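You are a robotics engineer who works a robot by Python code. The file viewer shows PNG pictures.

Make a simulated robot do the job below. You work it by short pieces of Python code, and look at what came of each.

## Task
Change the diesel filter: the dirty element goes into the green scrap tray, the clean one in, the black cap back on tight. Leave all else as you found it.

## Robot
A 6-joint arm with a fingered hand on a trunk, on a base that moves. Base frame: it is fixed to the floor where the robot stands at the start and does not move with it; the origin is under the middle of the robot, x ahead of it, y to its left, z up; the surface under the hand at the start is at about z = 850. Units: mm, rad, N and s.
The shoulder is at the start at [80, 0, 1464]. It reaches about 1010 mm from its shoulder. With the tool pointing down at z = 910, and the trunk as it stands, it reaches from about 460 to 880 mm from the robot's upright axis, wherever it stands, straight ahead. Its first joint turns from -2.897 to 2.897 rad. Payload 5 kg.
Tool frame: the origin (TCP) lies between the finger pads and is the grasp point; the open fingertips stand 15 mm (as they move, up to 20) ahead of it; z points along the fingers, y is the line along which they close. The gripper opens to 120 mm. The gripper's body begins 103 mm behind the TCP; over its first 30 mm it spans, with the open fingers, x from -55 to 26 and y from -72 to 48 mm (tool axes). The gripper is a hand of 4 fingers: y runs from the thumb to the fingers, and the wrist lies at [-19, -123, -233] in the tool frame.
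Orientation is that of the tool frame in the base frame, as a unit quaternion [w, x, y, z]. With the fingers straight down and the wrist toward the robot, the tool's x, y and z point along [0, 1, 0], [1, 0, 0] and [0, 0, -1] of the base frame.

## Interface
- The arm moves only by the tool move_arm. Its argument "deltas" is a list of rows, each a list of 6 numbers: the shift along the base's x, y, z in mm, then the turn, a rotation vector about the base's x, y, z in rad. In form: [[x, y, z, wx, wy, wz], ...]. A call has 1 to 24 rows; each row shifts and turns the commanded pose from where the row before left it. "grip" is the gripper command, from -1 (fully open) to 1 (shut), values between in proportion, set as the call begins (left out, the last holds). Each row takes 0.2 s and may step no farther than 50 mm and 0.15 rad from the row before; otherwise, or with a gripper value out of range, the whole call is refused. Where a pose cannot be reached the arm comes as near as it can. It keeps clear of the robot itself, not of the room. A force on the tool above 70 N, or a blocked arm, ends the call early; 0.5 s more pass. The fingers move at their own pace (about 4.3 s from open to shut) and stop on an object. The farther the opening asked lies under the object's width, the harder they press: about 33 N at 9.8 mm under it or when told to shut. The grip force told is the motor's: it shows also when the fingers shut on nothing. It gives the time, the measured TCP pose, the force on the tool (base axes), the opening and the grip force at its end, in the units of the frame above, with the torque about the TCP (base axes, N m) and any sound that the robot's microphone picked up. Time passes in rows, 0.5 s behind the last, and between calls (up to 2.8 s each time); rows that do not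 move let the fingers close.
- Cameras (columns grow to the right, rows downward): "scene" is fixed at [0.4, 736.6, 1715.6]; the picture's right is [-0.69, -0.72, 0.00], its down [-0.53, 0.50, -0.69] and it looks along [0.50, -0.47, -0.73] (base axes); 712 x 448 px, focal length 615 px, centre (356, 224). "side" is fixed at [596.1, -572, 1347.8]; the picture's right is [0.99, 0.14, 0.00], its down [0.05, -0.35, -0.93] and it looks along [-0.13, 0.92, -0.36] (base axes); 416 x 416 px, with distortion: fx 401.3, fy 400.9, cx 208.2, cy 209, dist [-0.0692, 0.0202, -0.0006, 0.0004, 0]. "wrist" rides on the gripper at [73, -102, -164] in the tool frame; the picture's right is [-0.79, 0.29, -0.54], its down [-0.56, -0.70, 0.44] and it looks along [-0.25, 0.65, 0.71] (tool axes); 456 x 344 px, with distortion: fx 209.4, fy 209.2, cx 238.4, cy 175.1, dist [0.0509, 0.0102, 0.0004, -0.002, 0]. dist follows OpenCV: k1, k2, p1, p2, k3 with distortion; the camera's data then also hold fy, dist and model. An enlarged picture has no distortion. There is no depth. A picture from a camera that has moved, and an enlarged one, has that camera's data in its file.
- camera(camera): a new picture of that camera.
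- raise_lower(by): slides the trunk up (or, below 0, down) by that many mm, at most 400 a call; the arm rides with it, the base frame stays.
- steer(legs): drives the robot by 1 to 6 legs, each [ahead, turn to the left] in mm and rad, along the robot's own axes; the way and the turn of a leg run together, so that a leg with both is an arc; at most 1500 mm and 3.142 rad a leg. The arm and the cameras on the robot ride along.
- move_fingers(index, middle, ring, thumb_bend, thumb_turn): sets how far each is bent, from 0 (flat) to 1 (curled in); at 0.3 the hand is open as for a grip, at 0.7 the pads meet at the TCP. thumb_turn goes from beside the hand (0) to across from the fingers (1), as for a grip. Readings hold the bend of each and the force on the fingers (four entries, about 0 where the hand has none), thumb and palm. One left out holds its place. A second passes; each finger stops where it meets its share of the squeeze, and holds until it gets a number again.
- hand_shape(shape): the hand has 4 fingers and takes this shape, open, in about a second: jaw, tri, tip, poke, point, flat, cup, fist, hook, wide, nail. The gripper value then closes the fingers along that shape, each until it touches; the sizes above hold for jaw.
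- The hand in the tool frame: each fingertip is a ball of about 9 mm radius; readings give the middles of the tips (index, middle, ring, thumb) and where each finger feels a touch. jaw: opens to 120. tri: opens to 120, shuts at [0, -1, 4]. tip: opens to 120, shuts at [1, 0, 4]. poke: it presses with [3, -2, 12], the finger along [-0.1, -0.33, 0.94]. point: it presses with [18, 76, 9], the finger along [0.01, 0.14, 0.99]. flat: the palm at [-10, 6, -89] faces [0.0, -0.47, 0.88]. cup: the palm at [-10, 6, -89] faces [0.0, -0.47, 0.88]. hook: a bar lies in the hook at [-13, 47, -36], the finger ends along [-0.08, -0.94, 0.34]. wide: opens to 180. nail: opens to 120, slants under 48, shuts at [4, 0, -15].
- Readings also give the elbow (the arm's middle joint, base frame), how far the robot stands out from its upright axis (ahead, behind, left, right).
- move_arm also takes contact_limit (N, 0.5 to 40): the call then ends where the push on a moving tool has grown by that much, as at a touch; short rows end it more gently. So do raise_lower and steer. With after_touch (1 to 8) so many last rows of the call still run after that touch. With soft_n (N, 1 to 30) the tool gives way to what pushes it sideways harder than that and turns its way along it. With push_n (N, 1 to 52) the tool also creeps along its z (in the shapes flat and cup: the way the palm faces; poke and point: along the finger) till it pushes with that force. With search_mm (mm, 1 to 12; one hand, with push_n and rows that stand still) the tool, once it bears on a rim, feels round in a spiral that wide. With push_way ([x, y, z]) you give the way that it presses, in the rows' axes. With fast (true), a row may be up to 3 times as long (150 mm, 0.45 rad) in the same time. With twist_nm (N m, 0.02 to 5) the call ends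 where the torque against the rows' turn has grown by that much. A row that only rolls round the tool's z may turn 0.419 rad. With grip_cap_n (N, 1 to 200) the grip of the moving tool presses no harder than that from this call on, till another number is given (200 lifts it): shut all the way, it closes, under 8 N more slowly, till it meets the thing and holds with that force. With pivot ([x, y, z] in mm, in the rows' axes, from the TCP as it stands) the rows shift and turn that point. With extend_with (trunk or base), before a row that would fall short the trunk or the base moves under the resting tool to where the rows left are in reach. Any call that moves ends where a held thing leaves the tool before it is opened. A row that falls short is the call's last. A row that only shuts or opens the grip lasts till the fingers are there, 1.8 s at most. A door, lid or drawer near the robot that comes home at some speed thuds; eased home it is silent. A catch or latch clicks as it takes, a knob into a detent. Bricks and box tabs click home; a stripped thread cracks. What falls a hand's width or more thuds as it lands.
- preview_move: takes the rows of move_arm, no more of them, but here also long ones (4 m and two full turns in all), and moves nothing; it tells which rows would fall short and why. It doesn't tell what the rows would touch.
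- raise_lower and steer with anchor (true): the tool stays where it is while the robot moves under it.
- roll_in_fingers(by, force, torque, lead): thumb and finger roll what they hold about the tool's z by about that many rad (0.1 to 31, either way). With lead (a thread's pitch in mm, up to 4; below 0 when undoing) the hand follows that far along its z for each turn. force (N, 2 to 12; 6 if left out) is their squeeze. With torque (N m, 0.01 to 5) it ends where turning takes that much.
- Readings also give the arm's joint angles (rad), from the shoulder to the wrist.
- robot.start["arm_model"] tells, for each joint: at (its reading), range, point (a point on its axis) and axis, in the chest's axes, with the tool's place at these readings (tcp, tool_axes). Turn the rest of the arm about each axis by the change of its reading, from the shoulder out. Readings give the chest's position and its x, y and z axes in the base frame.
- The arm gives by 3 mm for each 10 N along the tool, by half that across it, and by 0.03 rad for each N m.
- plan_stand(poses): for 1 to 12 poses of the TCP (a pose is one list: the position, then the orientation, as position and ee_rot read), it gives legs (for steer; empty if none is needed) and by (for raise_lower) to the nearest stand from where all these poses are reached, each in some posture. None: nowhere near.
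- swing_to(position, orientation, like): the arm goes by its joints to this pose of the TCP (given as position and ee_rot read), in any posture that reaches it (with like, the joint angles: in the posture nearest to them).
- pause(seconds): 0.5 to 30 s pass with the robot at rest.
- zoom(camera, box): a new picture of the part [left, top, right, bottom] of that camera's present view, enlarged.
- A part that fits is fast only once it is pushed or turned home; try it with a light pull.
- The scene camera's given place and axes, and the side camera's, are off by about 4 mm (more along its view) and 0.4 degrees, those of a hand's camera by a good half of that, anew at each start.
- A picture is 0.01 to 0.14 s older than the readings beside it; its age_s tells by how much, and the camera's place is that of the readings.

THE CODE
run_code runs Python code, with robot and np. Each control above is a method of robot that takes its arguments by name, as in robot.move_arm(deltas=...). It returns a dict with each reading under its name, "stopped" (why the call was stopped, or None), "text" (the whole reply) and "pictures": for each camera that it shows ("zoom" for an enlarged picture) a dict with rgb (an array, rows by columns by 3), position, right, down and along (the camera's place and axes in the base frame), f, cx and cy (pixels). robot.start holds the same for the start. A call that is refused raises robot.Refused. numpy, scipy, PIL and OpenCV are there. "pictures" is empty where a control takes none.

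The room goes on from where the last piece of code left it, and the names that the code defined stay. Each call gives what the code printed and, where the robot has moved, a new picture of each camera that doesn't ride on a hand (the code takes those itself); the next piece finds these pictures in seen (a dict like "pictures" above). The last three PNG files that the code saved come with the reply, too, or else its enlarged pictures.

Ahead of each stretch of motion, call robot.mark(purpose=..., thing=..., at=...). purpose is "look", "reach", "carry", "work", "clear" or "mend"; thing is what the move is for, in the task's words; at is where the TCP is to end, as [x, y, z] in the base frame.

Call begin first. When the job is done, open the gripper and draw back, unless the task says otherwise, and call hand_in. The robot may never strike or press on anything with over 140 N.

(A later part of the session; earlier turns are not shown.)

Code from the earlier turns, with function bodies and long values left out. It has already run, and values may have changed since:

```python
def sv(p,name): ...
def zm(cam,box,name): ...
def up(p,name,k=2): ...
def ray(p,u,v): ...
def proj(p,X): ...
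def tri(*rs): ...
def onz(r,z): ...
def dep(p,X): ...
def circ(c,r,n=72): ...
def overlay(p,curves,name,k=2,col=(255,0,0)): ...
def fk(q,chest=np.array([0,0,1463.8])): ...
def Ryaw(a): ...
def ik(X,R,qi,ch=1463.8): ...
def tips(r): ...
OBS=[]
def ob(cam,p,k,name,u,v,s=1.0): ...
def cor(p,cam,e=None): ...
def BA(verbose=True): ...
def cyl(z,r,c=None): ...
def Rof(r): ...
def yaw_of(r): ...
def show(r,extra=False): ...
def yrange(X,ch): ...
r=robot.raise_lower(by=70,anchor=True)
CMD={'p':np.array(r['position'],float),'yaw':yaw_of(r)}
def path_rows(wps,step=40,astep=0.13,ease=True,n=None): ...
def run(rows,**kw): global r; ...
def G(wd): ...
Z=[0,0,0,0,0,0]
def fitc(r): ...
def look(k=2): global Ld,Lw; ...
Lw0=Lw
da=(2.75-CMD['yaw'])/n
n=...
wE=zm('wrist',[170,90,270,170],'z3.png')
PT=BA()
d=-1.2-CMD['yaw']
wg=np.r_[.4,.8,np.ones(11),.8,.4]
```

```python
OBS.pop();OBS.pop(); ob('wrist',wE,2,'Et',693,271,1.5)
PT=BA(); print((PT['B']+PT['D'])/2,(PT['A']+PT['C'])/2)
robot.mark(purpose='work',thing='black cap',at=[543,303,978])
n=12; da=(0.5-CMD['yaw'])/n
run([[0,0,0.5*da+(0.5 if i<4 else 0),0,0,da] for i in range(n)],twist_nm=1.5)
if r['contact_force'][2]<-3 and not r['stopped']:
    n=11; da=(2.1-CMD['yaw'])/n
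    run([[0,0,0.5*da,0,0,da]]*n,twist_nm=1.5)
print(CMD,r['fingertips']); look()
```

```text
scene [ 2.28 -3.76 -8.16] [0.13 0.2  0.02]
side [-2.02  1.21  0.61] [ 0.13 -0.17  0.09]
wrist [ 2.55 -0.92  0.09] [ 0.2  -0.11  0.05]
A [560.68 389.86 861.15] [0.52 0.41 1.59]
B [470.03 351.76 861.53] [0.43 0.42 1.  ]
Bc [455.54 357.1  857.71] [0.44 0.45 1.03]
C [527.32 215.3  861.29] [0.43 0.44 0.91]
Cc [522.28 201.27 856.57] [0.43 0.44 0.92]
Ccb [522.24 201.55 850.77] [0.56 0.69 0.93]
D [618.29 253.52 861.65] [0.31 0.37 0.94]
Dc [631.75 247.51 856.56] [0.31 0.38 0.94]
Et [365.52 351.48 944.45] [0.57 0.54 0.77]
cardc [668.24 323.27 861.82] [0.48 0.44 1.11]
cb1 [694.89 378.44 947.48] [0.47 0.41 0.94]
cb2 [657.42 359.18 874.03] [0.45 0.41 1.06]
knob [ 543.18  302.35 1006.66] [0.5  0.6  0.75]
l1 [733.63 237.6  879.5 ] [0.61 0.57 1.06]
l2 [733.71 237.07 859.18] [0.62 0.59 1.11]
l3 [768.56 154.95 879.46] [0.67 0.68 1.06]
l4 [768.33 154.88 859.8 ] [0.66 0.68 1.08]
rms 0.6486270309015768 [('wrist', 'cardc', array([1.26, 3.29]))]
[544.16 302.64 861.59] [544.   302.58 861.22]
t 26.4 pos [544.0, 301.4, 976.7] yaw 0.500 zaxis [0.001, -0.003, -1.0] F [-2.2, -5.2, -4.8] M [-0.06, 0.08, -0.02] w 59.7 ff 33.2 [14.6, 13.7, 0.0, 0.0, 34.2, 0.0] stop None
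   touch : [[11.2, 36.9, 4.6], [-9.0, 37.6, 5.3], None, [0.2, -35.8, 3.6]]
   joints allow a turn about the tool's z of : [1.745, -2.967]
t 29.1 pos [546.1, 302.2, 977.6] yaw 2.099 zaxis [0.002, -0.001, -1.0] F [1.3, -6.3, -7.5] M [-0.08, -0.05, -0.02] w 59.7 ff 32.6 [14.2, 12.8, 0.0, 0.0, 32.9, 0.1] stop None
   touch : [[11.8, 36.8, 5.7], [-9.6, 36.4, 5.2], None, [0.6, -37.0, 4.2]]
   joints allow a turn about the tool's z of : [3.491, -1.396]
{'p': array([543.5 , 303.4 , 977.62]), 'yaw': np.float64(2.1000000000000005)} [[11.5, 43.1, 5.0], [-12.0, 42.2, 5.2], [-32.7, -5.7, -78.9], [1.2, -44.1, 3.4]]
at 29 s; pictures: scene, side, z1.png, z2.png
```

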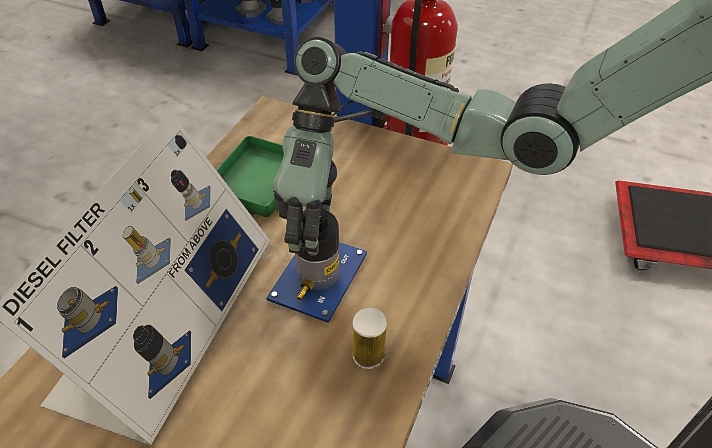

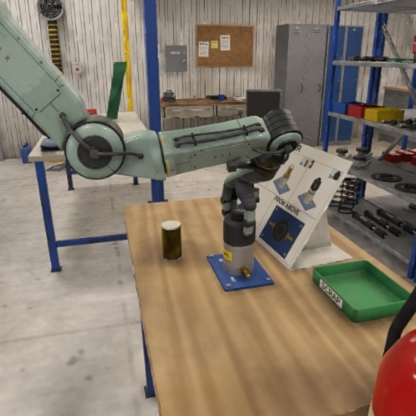

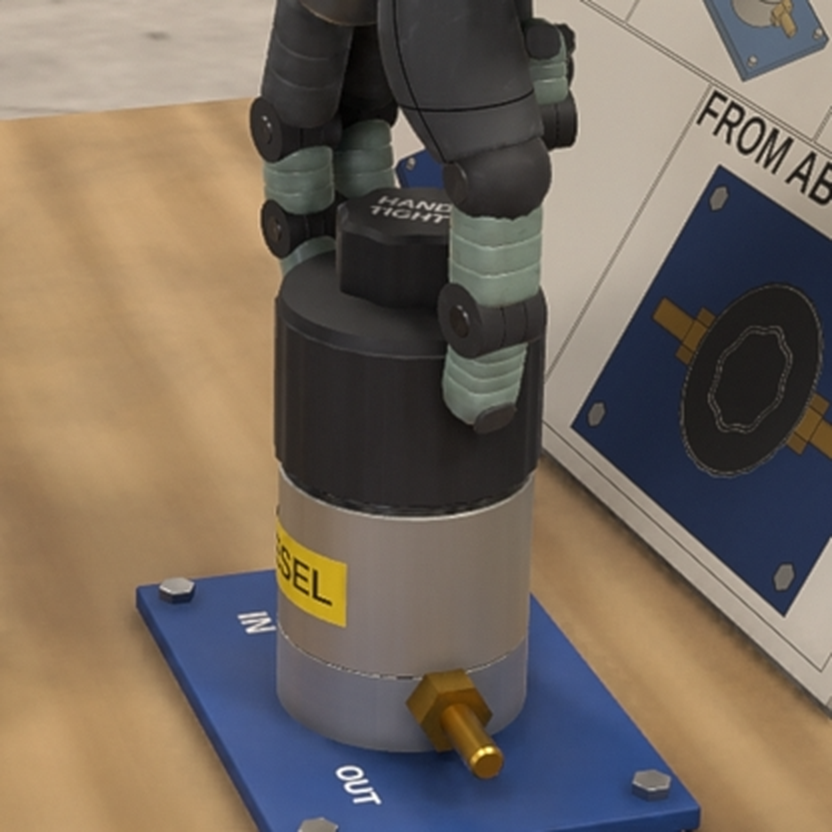

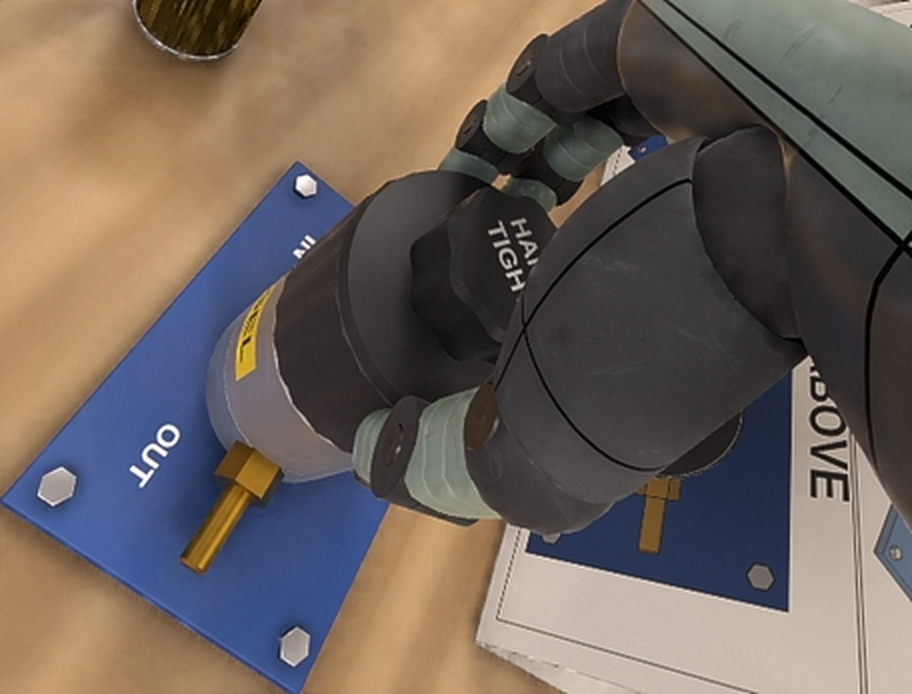

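```python
n=6; da=(2.95-CMD['yaw'])/n
run([[0,-0.1,0.5*da,0,0,da]]*n,twist_nm=1.5)
print(CMD,r['fingertips'],r['joint angles']); look()
```

```text
t 30.8 pos [546.0, 302.3, 977.9] yaw 2.950 zaxis [0.0, 0.003, -1.0] F [0.7, -3.9, -5.2] M [0.0, -0.02, -0.04] w 59.5 ff 32.7 [14.8, 15.2, 0.0, 0.0, 31.4, 0.1] stop None
   touch : [[10.8, 36.7, 4.6], [-8.2, 37.6, 5.9], None, [-0.6, -36.1, 3.9]]
   joints allow a turn about the tool's z of : [4.189, -0.524]
{'p': array([543.5 , 302.8 , 978.05]), 'yaw': np.float64(2.95)} [[11.5, 43.1, 5.0], [-10.7, 42.7, 4.8], [-32.7, -5.7, -78.9], [-1.0, -42.0, 3.8]] [-0.468, 0.829, 0.0, 0.63, 0.41, -1.963, -2.424]
at 31 s; pictures: scene, side, z1.png, z2.png
```

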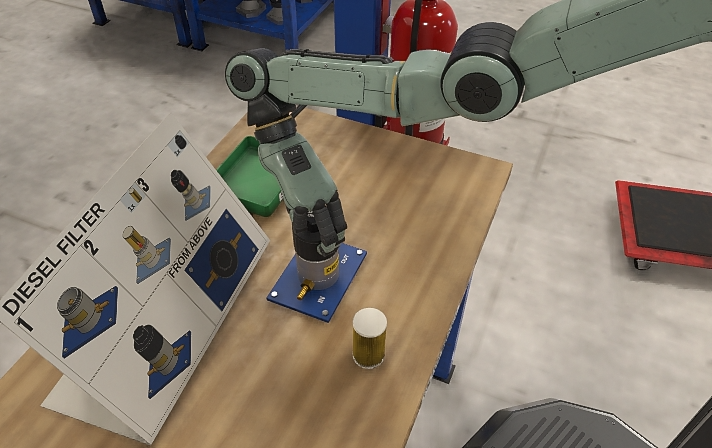

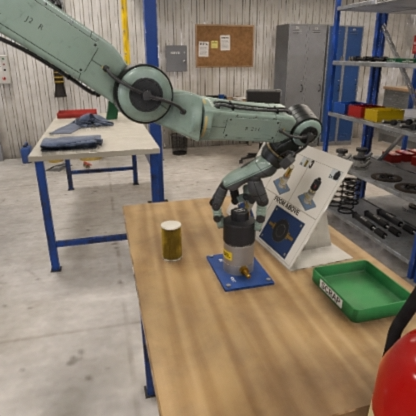

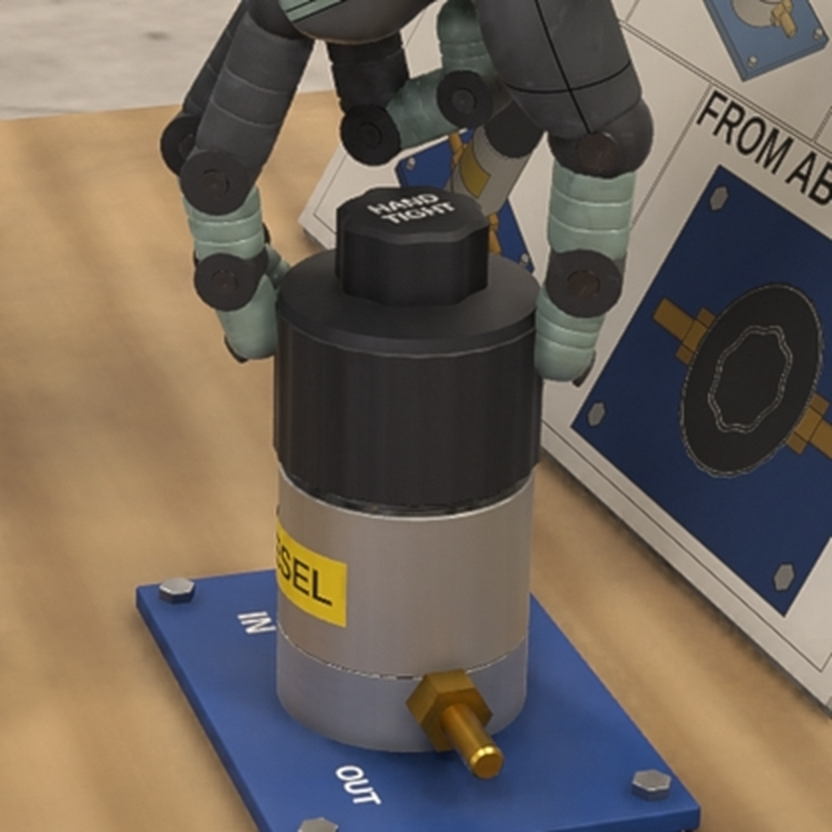

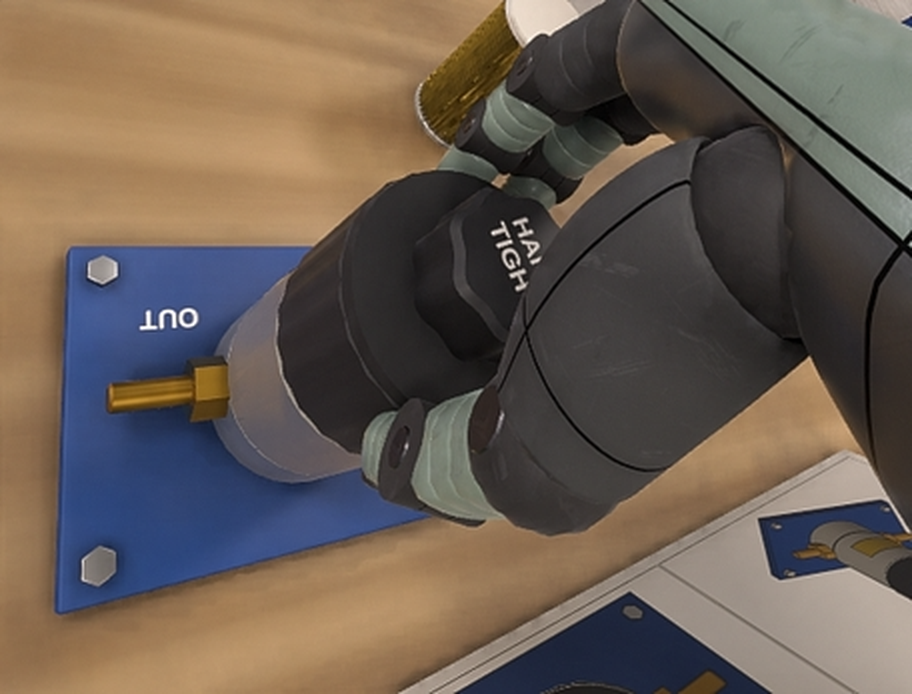

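```python
keep=dict(p=CMD['p'].copy(),yaw=CMD['yaw'])
run([[0,0,1.5,0,0,0]]*3,contact_limit=6)
print(CMD,r['fingertips'],r['joint angles']); look()
```

```text
t 32.0 pos [546.1, 302.1, 977.8] yaw 2.950 zaxis [0.002, 0.004, -1.0] F [-0.6, -3.4, -2.5] M [-0.03, -0.01, -0.01] w 59.6 ff 33.1 [15.1, 15.1, 0.1, 0.0, 31.4, 0.0] stop stopped in row 3: the force on the tool changed by as much as was asked; the commanded pose now lies on the row's line, as far along as the tool got
   touch : [[11.5, 37.3, 5.7], [-7.8, 38.6, 4.8], None, [-1.2, -35.9, 4.2]]
   joints allow a turn about the tool's z of : [4.189, -0.524]
   stopped in row 3 : the force on the tool changed by as much as was asked; the commanded pose now lies on the row's line, as far along as the tool got
{'p': array([546.1, 302.1, 977.8]), 'yaw': np.float64(2.9502784617302087)} [[11.5, 43.1, 5.0], [-10.7, 42.7, 4.8], [-32.7, -5.7, -78.9], [-1.0, -42.0, 3.8]] [-0.466, 0.824, 0.0, 0.641, 0.412, -1.967, -2.423]
at 32 s; pictures: scene, side, z1.png, z2.png
```

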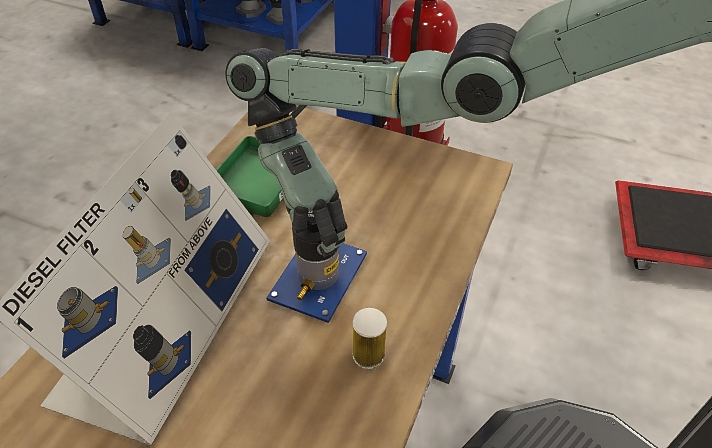

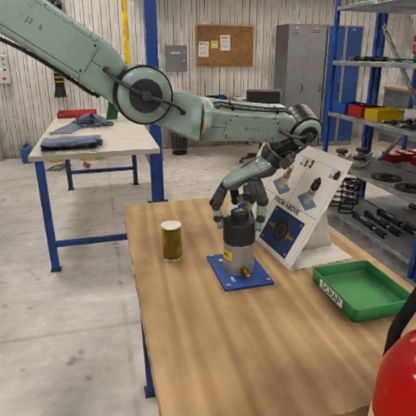

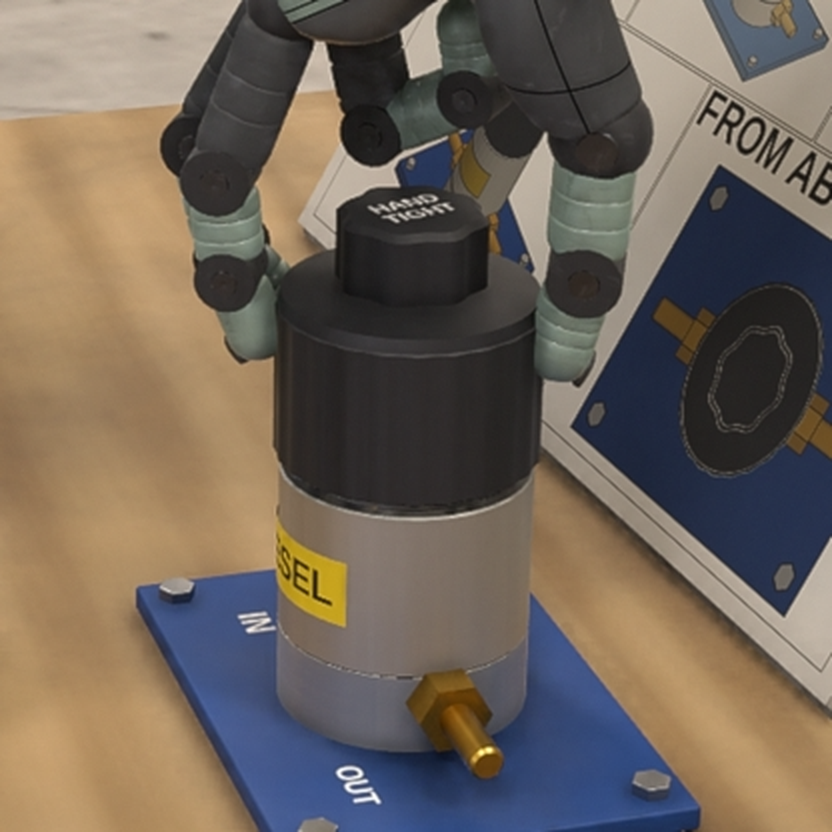

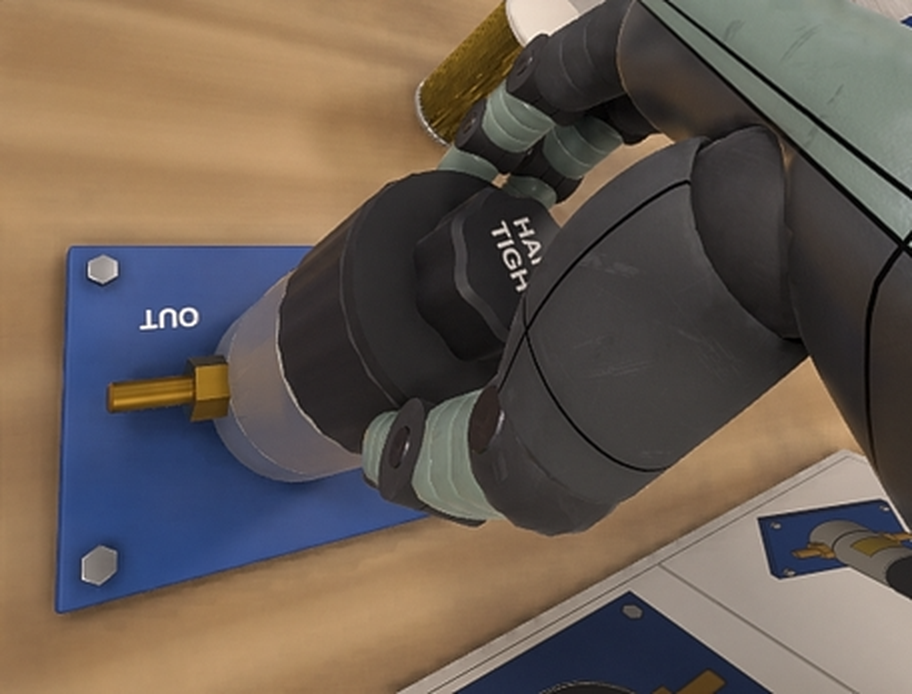

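```python
CMD['p']=np.array([543.5,302.8,977.8]); CMD['yaw']=2.95
robot.mark(purpose='work',thing='black cap',at=[543.5,302.8,980])
def swing(to,dz=0,grip=G(102)):
    d=to-CMD['yaw']; sg=np.sign(d); e=0.12*sg; wg=np.r_[.75,np.ones(max(1,int(np.ceil((abs(d)-.24)/0.31-1.5)))),.75]
    return run([Z,[0,0,0,0,0,e]]+[[0,0,0,0,0,float((d-2*e)*x/wg.sum())] for x in wg]+[[0,0,dz,0,0,e]],grip=grip)
swing(-1.15,dz=-3)
run([Z],grip=1); print(r['fingertips']); rgrip3=r
n=12; da=(0.5-CMD['yaw'])/n
run([[0,0,0.5*da+(0.7 if i<4 else 0),0,0,da] for i in range(n)]+[Z,Z],twist_nm=1.5)
print(CMD,r['fingertips']); look()
```

```text
t 37.2 pos [543.5, 302.7, 977.4] yaw -1.154 zaxis [0.004, 0.001, -1.0] F [0.6, 0.8, 0.3] M [-0.02, 0.03, -0.02] w 101.5 ff 0.1 [0.0, 0.0, 0.0, 0.1, 0.0, 0.0] stop None
   joints allow a turn about the tool's z of : [0.175, -4.538]
t 39.3 pos [544.0, 302.6, 977.1] yaw -1.148 zaxis [0.003, 0.003, -1.0] F [0.8, 0.0, 0.2] M [0.07, -0.01, 0.06] w 62.2 ff 33.0 [14.4, 15.4, 0.0, 0.1, 31.4, 0.1] stop None
   mean force : [0.34, -0.28, 0.06]
   touch : [[9.3, 38.0, 5.2], [-10.4, 38.3, 5.2], None, [0.0, -34.6, 4.3]]
   joints allow a turn about the tool's z of : [0.175, -4.538]
[[12.0, 43.6, 5.3], [-11.6, 44.8, 4.9], [-33.1, -8.0, -72.2], [0.1, -42.1, 4.4]]
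t 42.3 pos [542.3, 302.2, 977.7] yaw 0.505 zaxis [0.001, -0.003, -1.0] F [-2.3, -0.9, -4.7] M [-0.02, 0.06, -0.06] w 59.6 ff 33.0 [14.0, 15.6, 0.0, 0.0, 33.3, 0.0] stop None
   mean force : [-2.08, -1.44, -5.2]
   touch : [[9.3, 37.4, 6.0], [-10.7, 37.0, 5.4], None, [0.6, -36.3, 3.6]]
   joints allow a turn about the tool's z of : [1.745, -2.967]
{'p': array([543.5 , 302.8 , 978.42]), 'yaw': np.float64(0.4999999999999998)} [[11.2, 42.7, 5.5], [-12.0, 43.1, 5.1], [-33.3, -5.1, -77.3], [-0.1, -43.2, 3.8]]
at 42 s; pictures: scene, side, z1.png, z2.png
```

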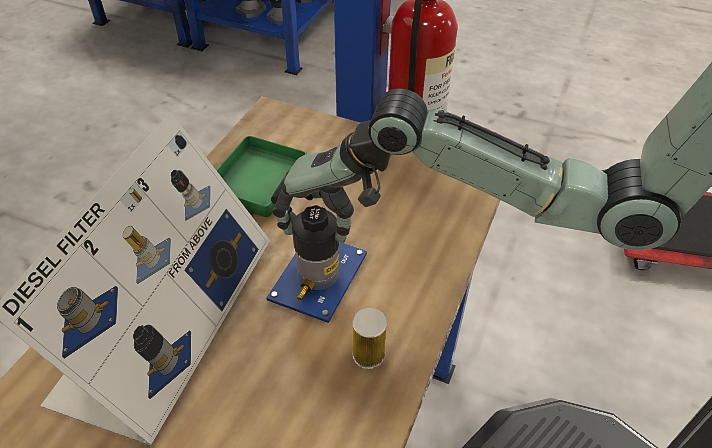

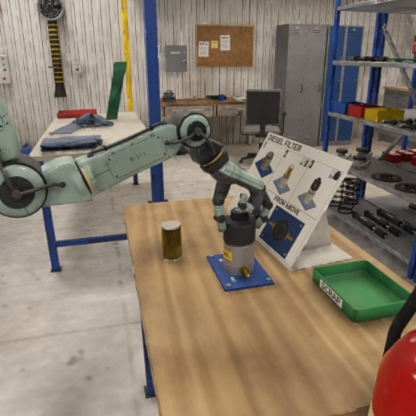

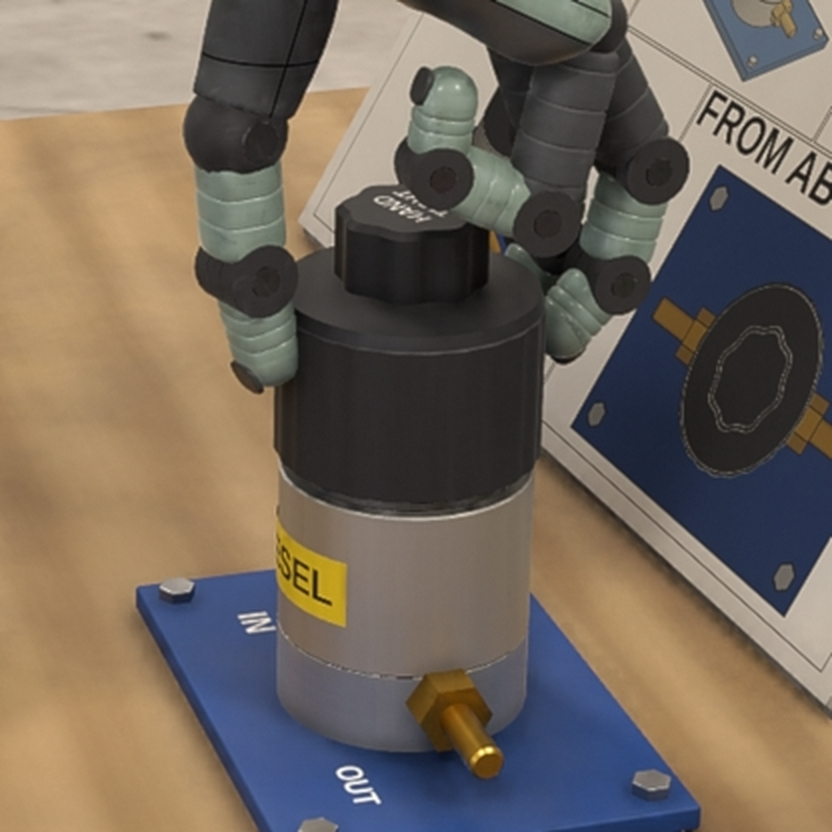

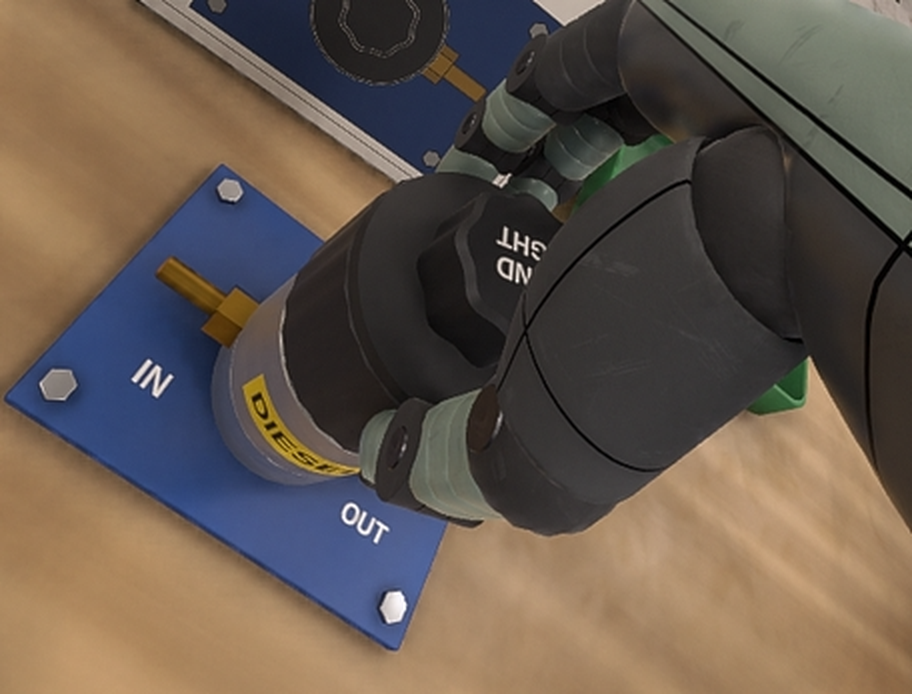

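```python
n=11; da=(2.05-CMD['yaw'])/n
run([[0,0,0.5*da+0.08,0,0,da] for i in range(n)],twist_nm=1.5)
print(CMD,r['fingertips']); look()
```

```text
t 44.9 pos [543.6, 301.4, 978.9] yaw 2.047 zaxis [0.004, -0.001, -1.0] F [0.0, -4.2, -10.6] M [0.01, 0.02, -0.07] w 58.9 ff 33.2 [14.1, 15.2, 0.0, 0.0, 33.3, 0.0] stop None
   touch : [[8.5, 36.1, 5.4], [-10.1, 36.2, 5.3], None, [-0.8, -36.7, 3.7]]
   joints allow a turn about the tool's z of : [3.316, -1.396]
{'p': array([543.5 , 302.8 , 980.08]), 'yaw': np.float64(2.05)} [[12.4, 41.6, 4.6], [-9.5, 41.9, 5.8], [-33.3, -5.1, -77.3], [-0.1, -43.2, 3.8]]
at 45 s; pictures: scene, side, z1.png, z2.png
```

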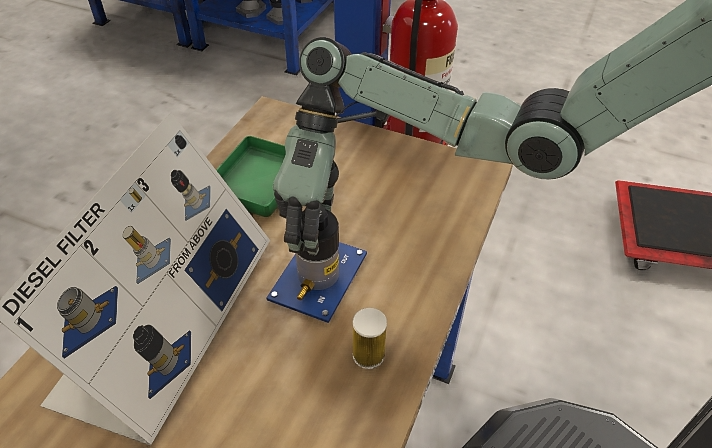

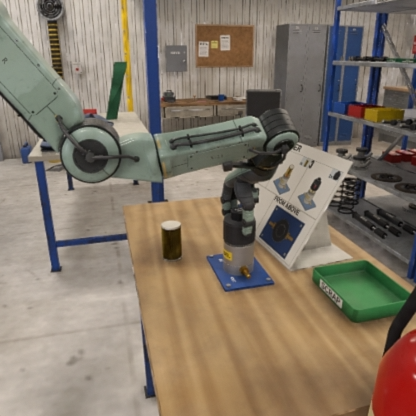

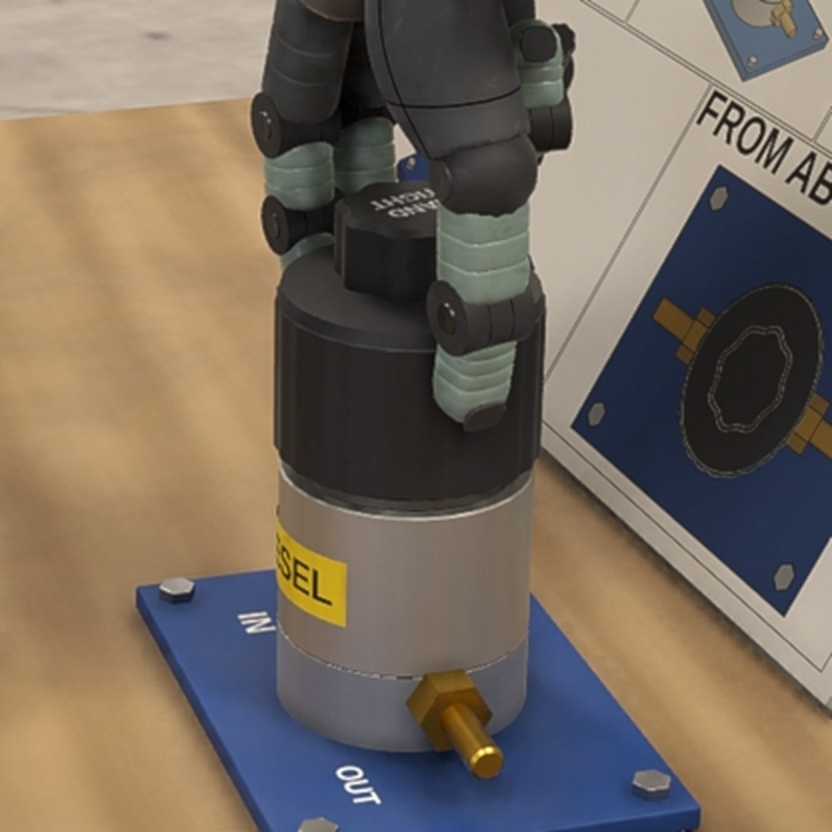

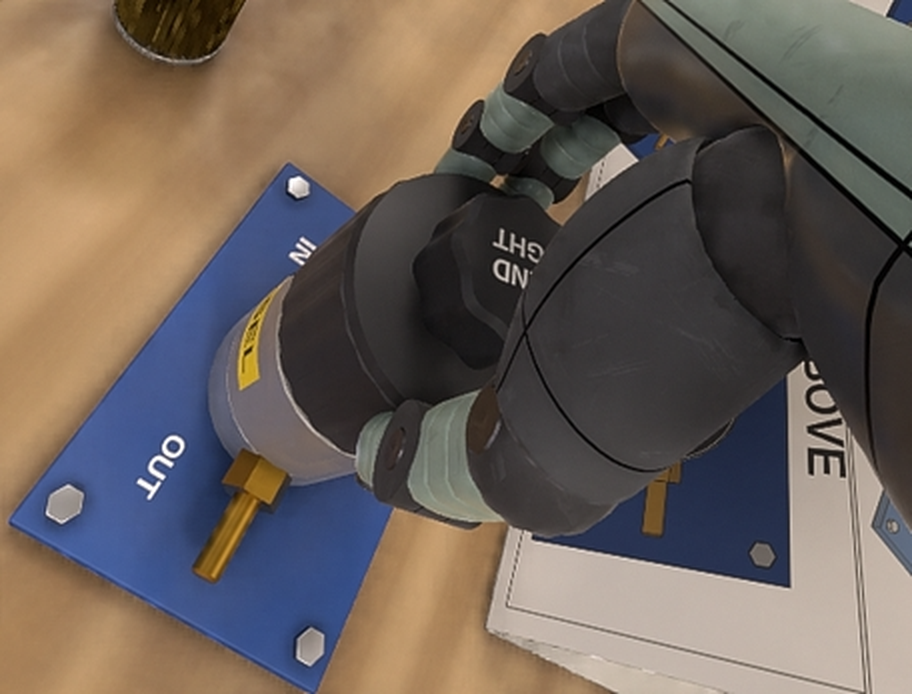

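```python
n=6; da=(2.9-CMD['yaw'])/n
run([[0,0,0.5*da,0,0,da] for i in range(n)],twist_nm=1.5)
print(CMD,r['fingertips'],r['joint angles']); look()
```

```text
t 46.4 pos [544.1, 301.5, 979.3] yaw 2.901 zaxis [0.0, 0.003, -1.0] F [0.8, -5.0, -9.3] M [-0.03, -0.11, -0.05] w 59.1 ff 32.7 [16.4, 15.4, 0.1, 0.0, 32.8, 0.0] stop None
   touch : [[10.2, 36.8, 4.9], [-9.8, 35.5, 5.0], None, [0.0, -37.6, 4.4]]
   joints allow a turn about the tool's z of : [4.189, -0.698]
{'p': array([543.5, 302.8, 980.5]), 'yaw': np.float64(2.9)} [[12.4, 41.6, 4.6], [-9.5, 41.9, 5.8], [-33.3, -5.1, -77.3], [1.1, -42.8, 4.3]] [-0.459, 0.805, 0.0, 0.681, 0.436, -1.972, -2.37]
at 46 s; pictures: scene, side, z1.png, z2.png
```

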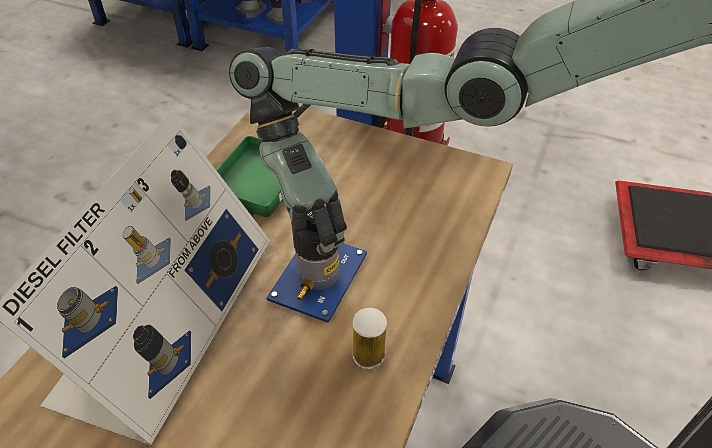

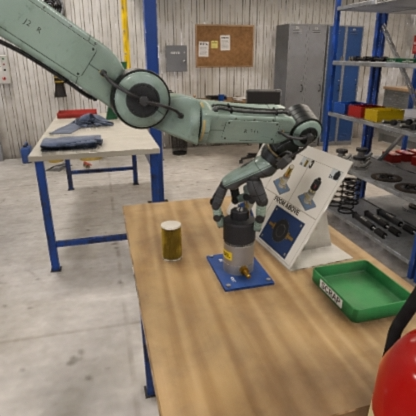

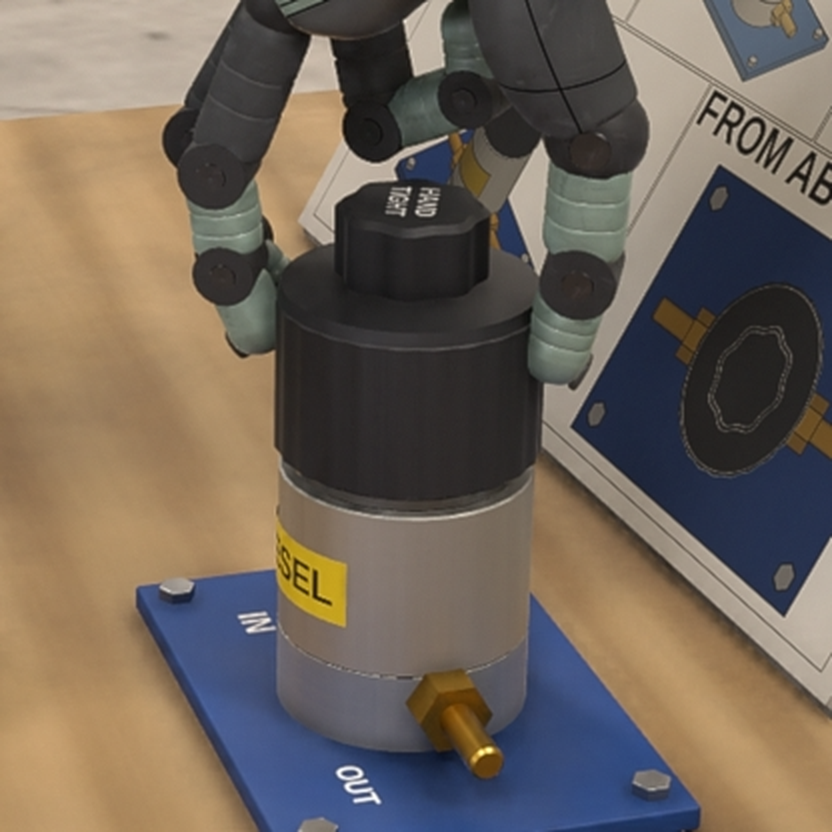

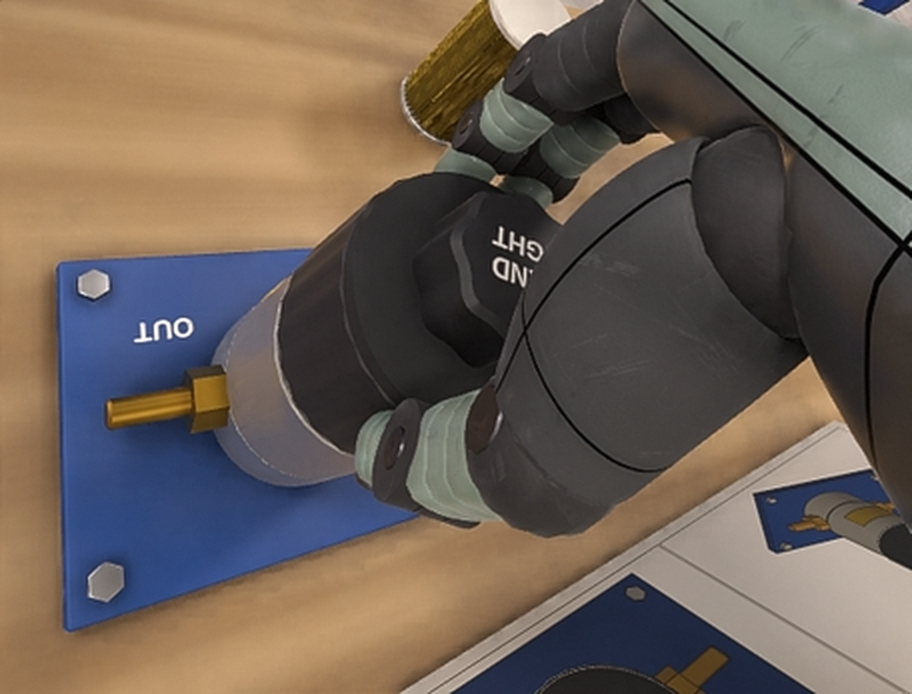

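```python
robot.mark(purpose='work',thing='black cap',at=[543.5,302.5,982])
swing(-1.15,dz=-5)
run([Z],grip=1); print(r['fingertips']); rgrip4=r
n=12; da=(0.5-CMD['yaw'])/n
run([[0,-0.03,0.5*da+(0.9 if i<4 else 0),0,0,da] for i in range(n)],twist_nm=1.5)
print(CMD,r['fingertips']); look()
```

```text
t 52.3 pos [542.5, 303.2, 978.0] yaw -1.152 zaxis [0.004, 0.001, -1.0] F [0.2, 0.1, 0.2] M [0.01, 0.0, 0.02] w 101.9 ff 0.0 [0.1, 0.0, 0.0, 0.1, 0.1, 0.1] stop None
   joints allow a turn about the tool's z of : [0.175, -4.712]
t 54.4 pos [542.2, 303.7, 977.5] yaw -1.148 zaxis [0.002, 0.002, -1.0] F [-0.2, 1.0, 0.8] M [0.13, 0.04, -0.01] w 61.1 ff 32.9 [15.1, 15.5, 0.1, 0.1, 31.8, 0.0] stop None
   mean force : [0.16, 0.22, 0.01]
   touch : [[10.2, 37.0, 4.9], [-10.2, 37.5, 4.3], None, [-0.5, -36.3, 3.7]]
   joints allow a turn about the tool's z of : [0.175, -4.712]
[[12.0, 42.0, 5.5], [-11.4, 43.5, 3.9], [-33.0, -9.4, -71.8], [1.1, -43.0, 4.3]]
t 57.3 pos [542.8, 300.8, 977.9] yaw 0.510 zaxis [-0.0, -0.004, -1.0] F [-2.7, -3.2, -8.6] M [-0.01, 0.06, -0.08] w 59.2 ff 32.9 [14.4, 14.9, 0.0, 0.0, 33.1, 0.1] stop None
   touch : [[9.8, 36.4, 5.3], [-9.8, 36.3, 4.9], None, [-1.7, -36.4, 4.5]]
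   joints allow a turn about the tool's z of : [1.745, -2.967]
{'p': array([543.5 , 302.44, 979.93]), 'yaw': np.float64(0.5000000000000004)} [[11.3, 41.0, 5.4], [-10.7, 41.9, 5.0], [-32.9, -5.2, -77.6], [-0.5, -43.7, 3.6]]
at 57 s; pictures: scene, side, z1.png, z2.png
```

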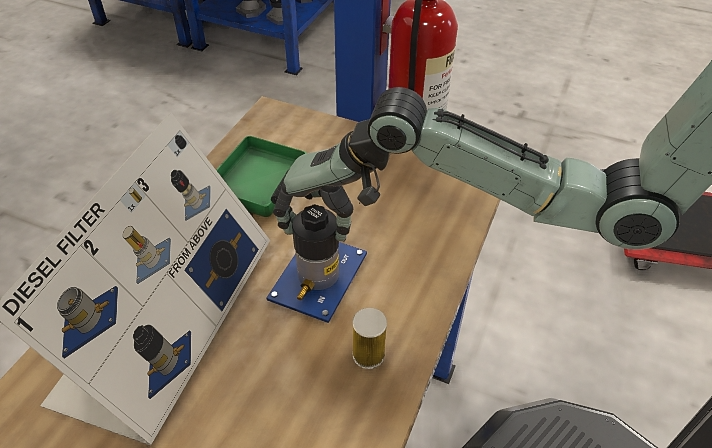

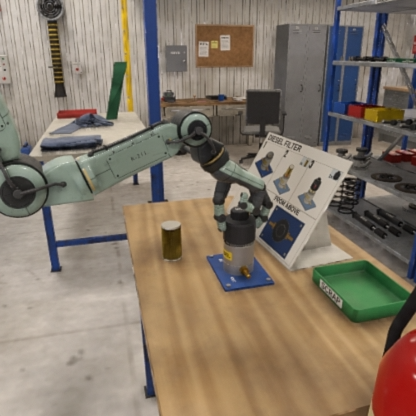

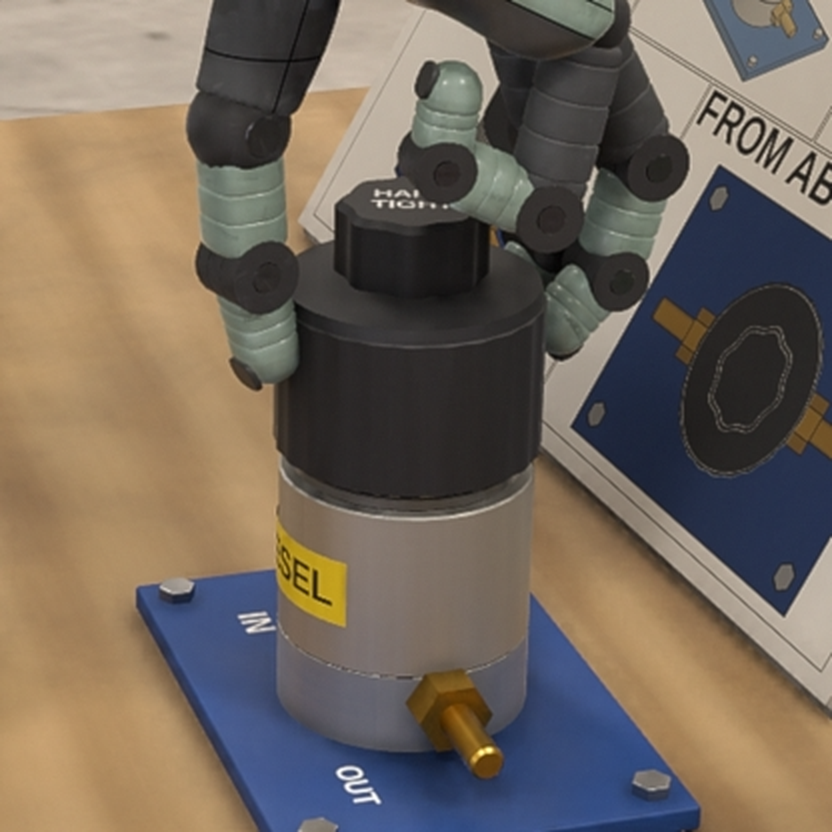

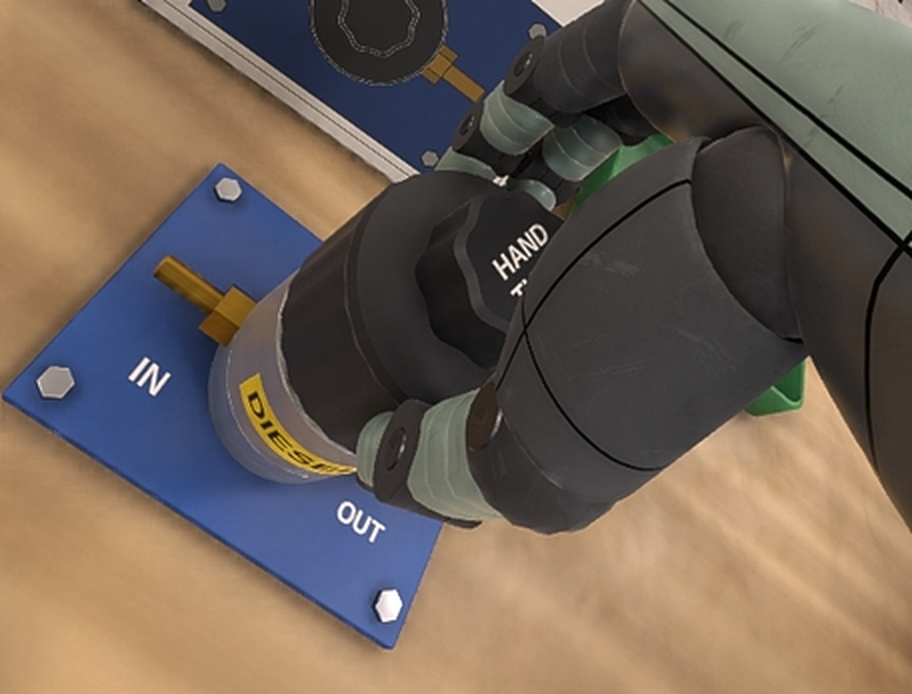

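```python
n=11; da=(2.05-CMD['yaw'])/n
run([[0,0,0.5*da,0,0,da] for i in range(n)],twist_nm=1.5)
if r['contact_force'][2]<-4.5 and not r['stopped']:
    n=6; da=(2.85-CMD['yaw'])/n
    run([[0,0,0.5*da,0,0,da] for i in range(n)],twist_nm=1.5)
print(CMD,r['fingertips'],r['joint angles']); look()
```

```text
t 59.8 pos [543.8, 301.5, 978.9] yaw 2.050 zaxis [0.009, -0.002, -1.0] F [0.2, -4.6, -11.1] M [-0.07, 0.0, -0.05] w 59.3 ff 33.6 [15.2, 14.1, 0.0, 0.0, 33.2, 0.0] stop None
   touch : [[10.0, 35.9, 5.2], [-9.6, 35.5, 4.8], None, [0.6, -36.8, 4.5]]
   joints allow a turn about the tool's z of : [3.316, -1.396]
t 61.4 pos [544.1, 301.3, 979.4] yaw 2.852 zaxis [-0.0, 0.007, -1.0] F [-2.5, -6.1, -12.6] M [-0.09, -0.07, -0.07] w 59.0 ff 32.6 [16.7, 15.6, 0.0, 0.0, 32.1, 0.0] stop None
   touch : [[9.9, 35.6, 5.8], [-10.2, 35.3, 4.7], None, [-0.2, -37.3, 3.4]]
   joints allow a turn about the tool's z of : [4.189, -0.698]
{'p': array([543.5 , 302.44, 981.1 ]), 'yaw': np.float64(2.85)} [[12.2, 42.5, 5.3], [-11.4, 42.2, 4.4], [-32.9, -5.2, -77.6], [1.1, -43.5, 4.7]] [-0.449, 0.785, 0.0, 0.721, 0.463, -1.97, -2.325]
at 61 s; pictures: scene, side, z1.png, z2.png
```

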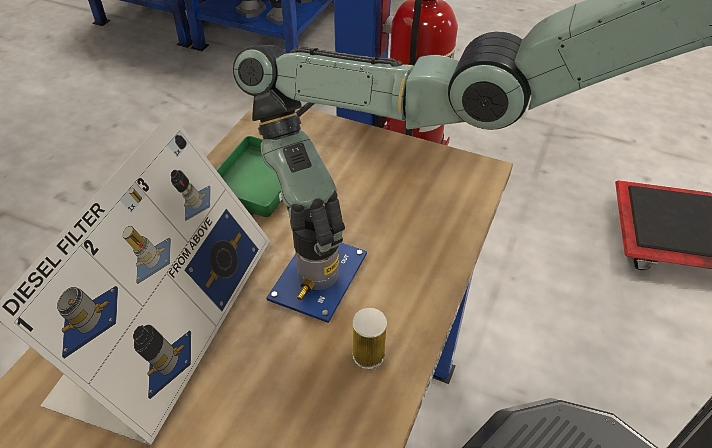

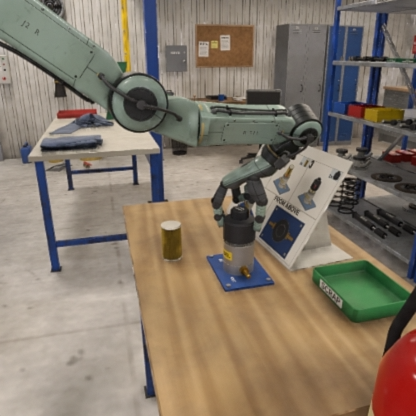

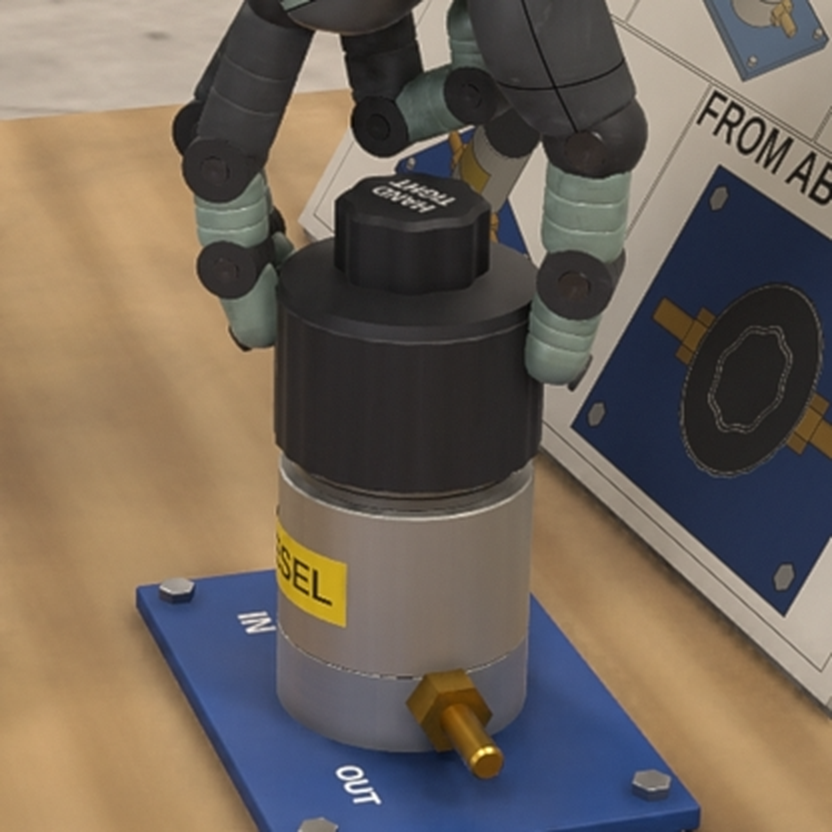

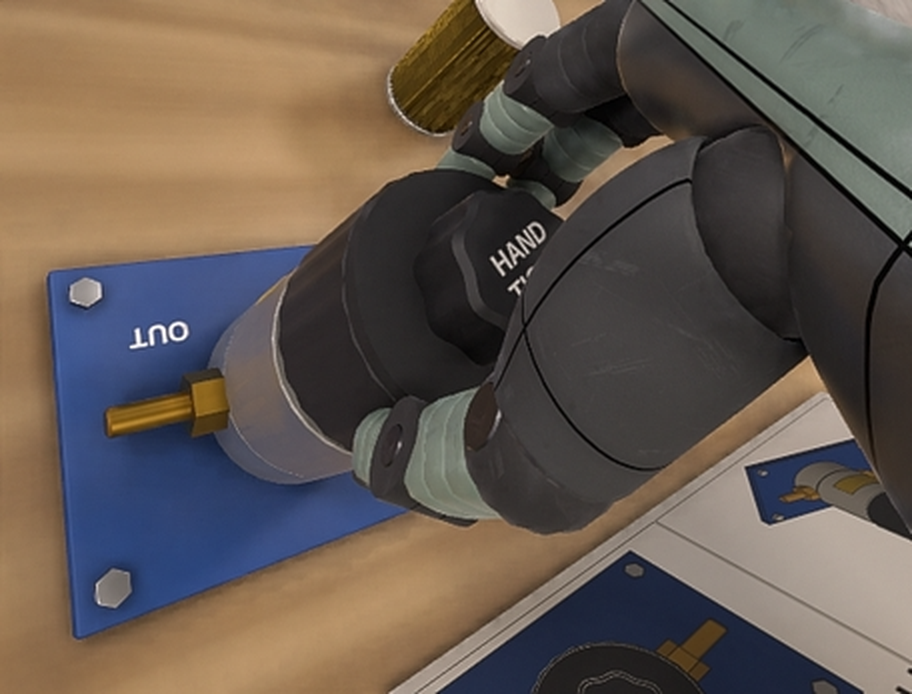

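```python
robot.mark(purpose='work',thing='black cap',at=[543.5,302.2,983])
swing(-1.15,dz=-4.5)
run([Z],grip=1); print(r['fingertips']); rgrip5=r
n=12; da=(0.5-CMD['yaw'])/n
run([[0,-0.03,0.5*da+(0.8 if i<4 else 0),0,0,da] for i in range(n)],twist_nm=1.5)
if r['contact_force'][2]<-4.5 and not r['stopped']:
    n=11; da=(2.0-CMD['yaw'])/n
    run([[0,0,0.5*da,0,0,da] for i in range(n)],twist_nm=1.5)
print(CMD,r['fingertips']); look()
```

```text
t 67.2 pos [544.4, 303.4, 979.0] yaw -1.150 zaxis [0.004, -0.001, -1.0] F [-0.1, 0.5, 0.3] M [0.01, 0.03, 0.0] w 104.7 ff 0.0 [0.1, 0.0, 0.0, 0.0, 0.0, 0.0] stop None
   joints allow a turn about the tool's z of : [0.175, -4.712]
t 70.0 pos [544.4, 303.3, 979.2] yaw -1.145 zaxis [0.0, -0.002, -1.0] F [0.5, 0.0, 0.2] M [0.0, 0.06, 0.03] w 62.5 ff 33.2 [15.3, 14.8, 0.0, 0.1, 30.9, 0.0] stop None
   mean force : [-0.18, -0.26, -0.07]
   touch : [[10.6, 36.9, 5.2], [-9.8, 38.3, 4.3], None, [0.8, -35.1, 4.7]]
   joints allow a turn about the tool's z of : [0.175, -4.712]
[[10.6, 43.1, 4.9], [-11.7, 43.0, 5.0], [-33.2, -8.4, -71.4], [0.2, -41.4, 4.0]]
t 72.8 pos [543.6, 300.4, 980.5] yaw 0.500 zaxis [0.001, -0.003, -1.0] F [-3.3, -3.3, -9.2] M [-0.08, 0.11, -0.07] w 59.8 ff 33.3 [14.9, 14.5, 0.1, 0.0, 33.2, 0.0] stop None
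   touch : [[11.3, 35.9, 4.2], [-9.2, 37.5, 4.7], None, [3.3, -36.1, 4.1]]
   joints allow a turn about the tool's z of : [1.745, -2.967]
t 75.4 pos [543.7, 301.5, 984.4] yaw 2.002 zaxis [-0.004, 0.001, -1.0] F [0.2, -0.4, -0.9] M [0.01, 0.02, -0.02] w 58.5 ff 33.1 [17.4, 15.2, 0.0, 0.0, 31.9, 0.1] stop None
   touch : [[11.1, 37.0, 6.0], [-9.1, 35.3, 4.0], None, [1.4, -35.8, 3.8]]
   joints allow a turn about the tool's z of : [3.316, -1.571]
{'p': array([543.5 , 302.08, 981.38]), 'yaw': np.float64(2.0000000000000004)} [[12.0, 41.8, 5.0], [-10.8, 41.6, 3.8], [-33.3, -5.8, -78.0], [0.3, -41.8, 3.2]]
at 75 s; pictures: scene, side, z1.png, z2.png
```

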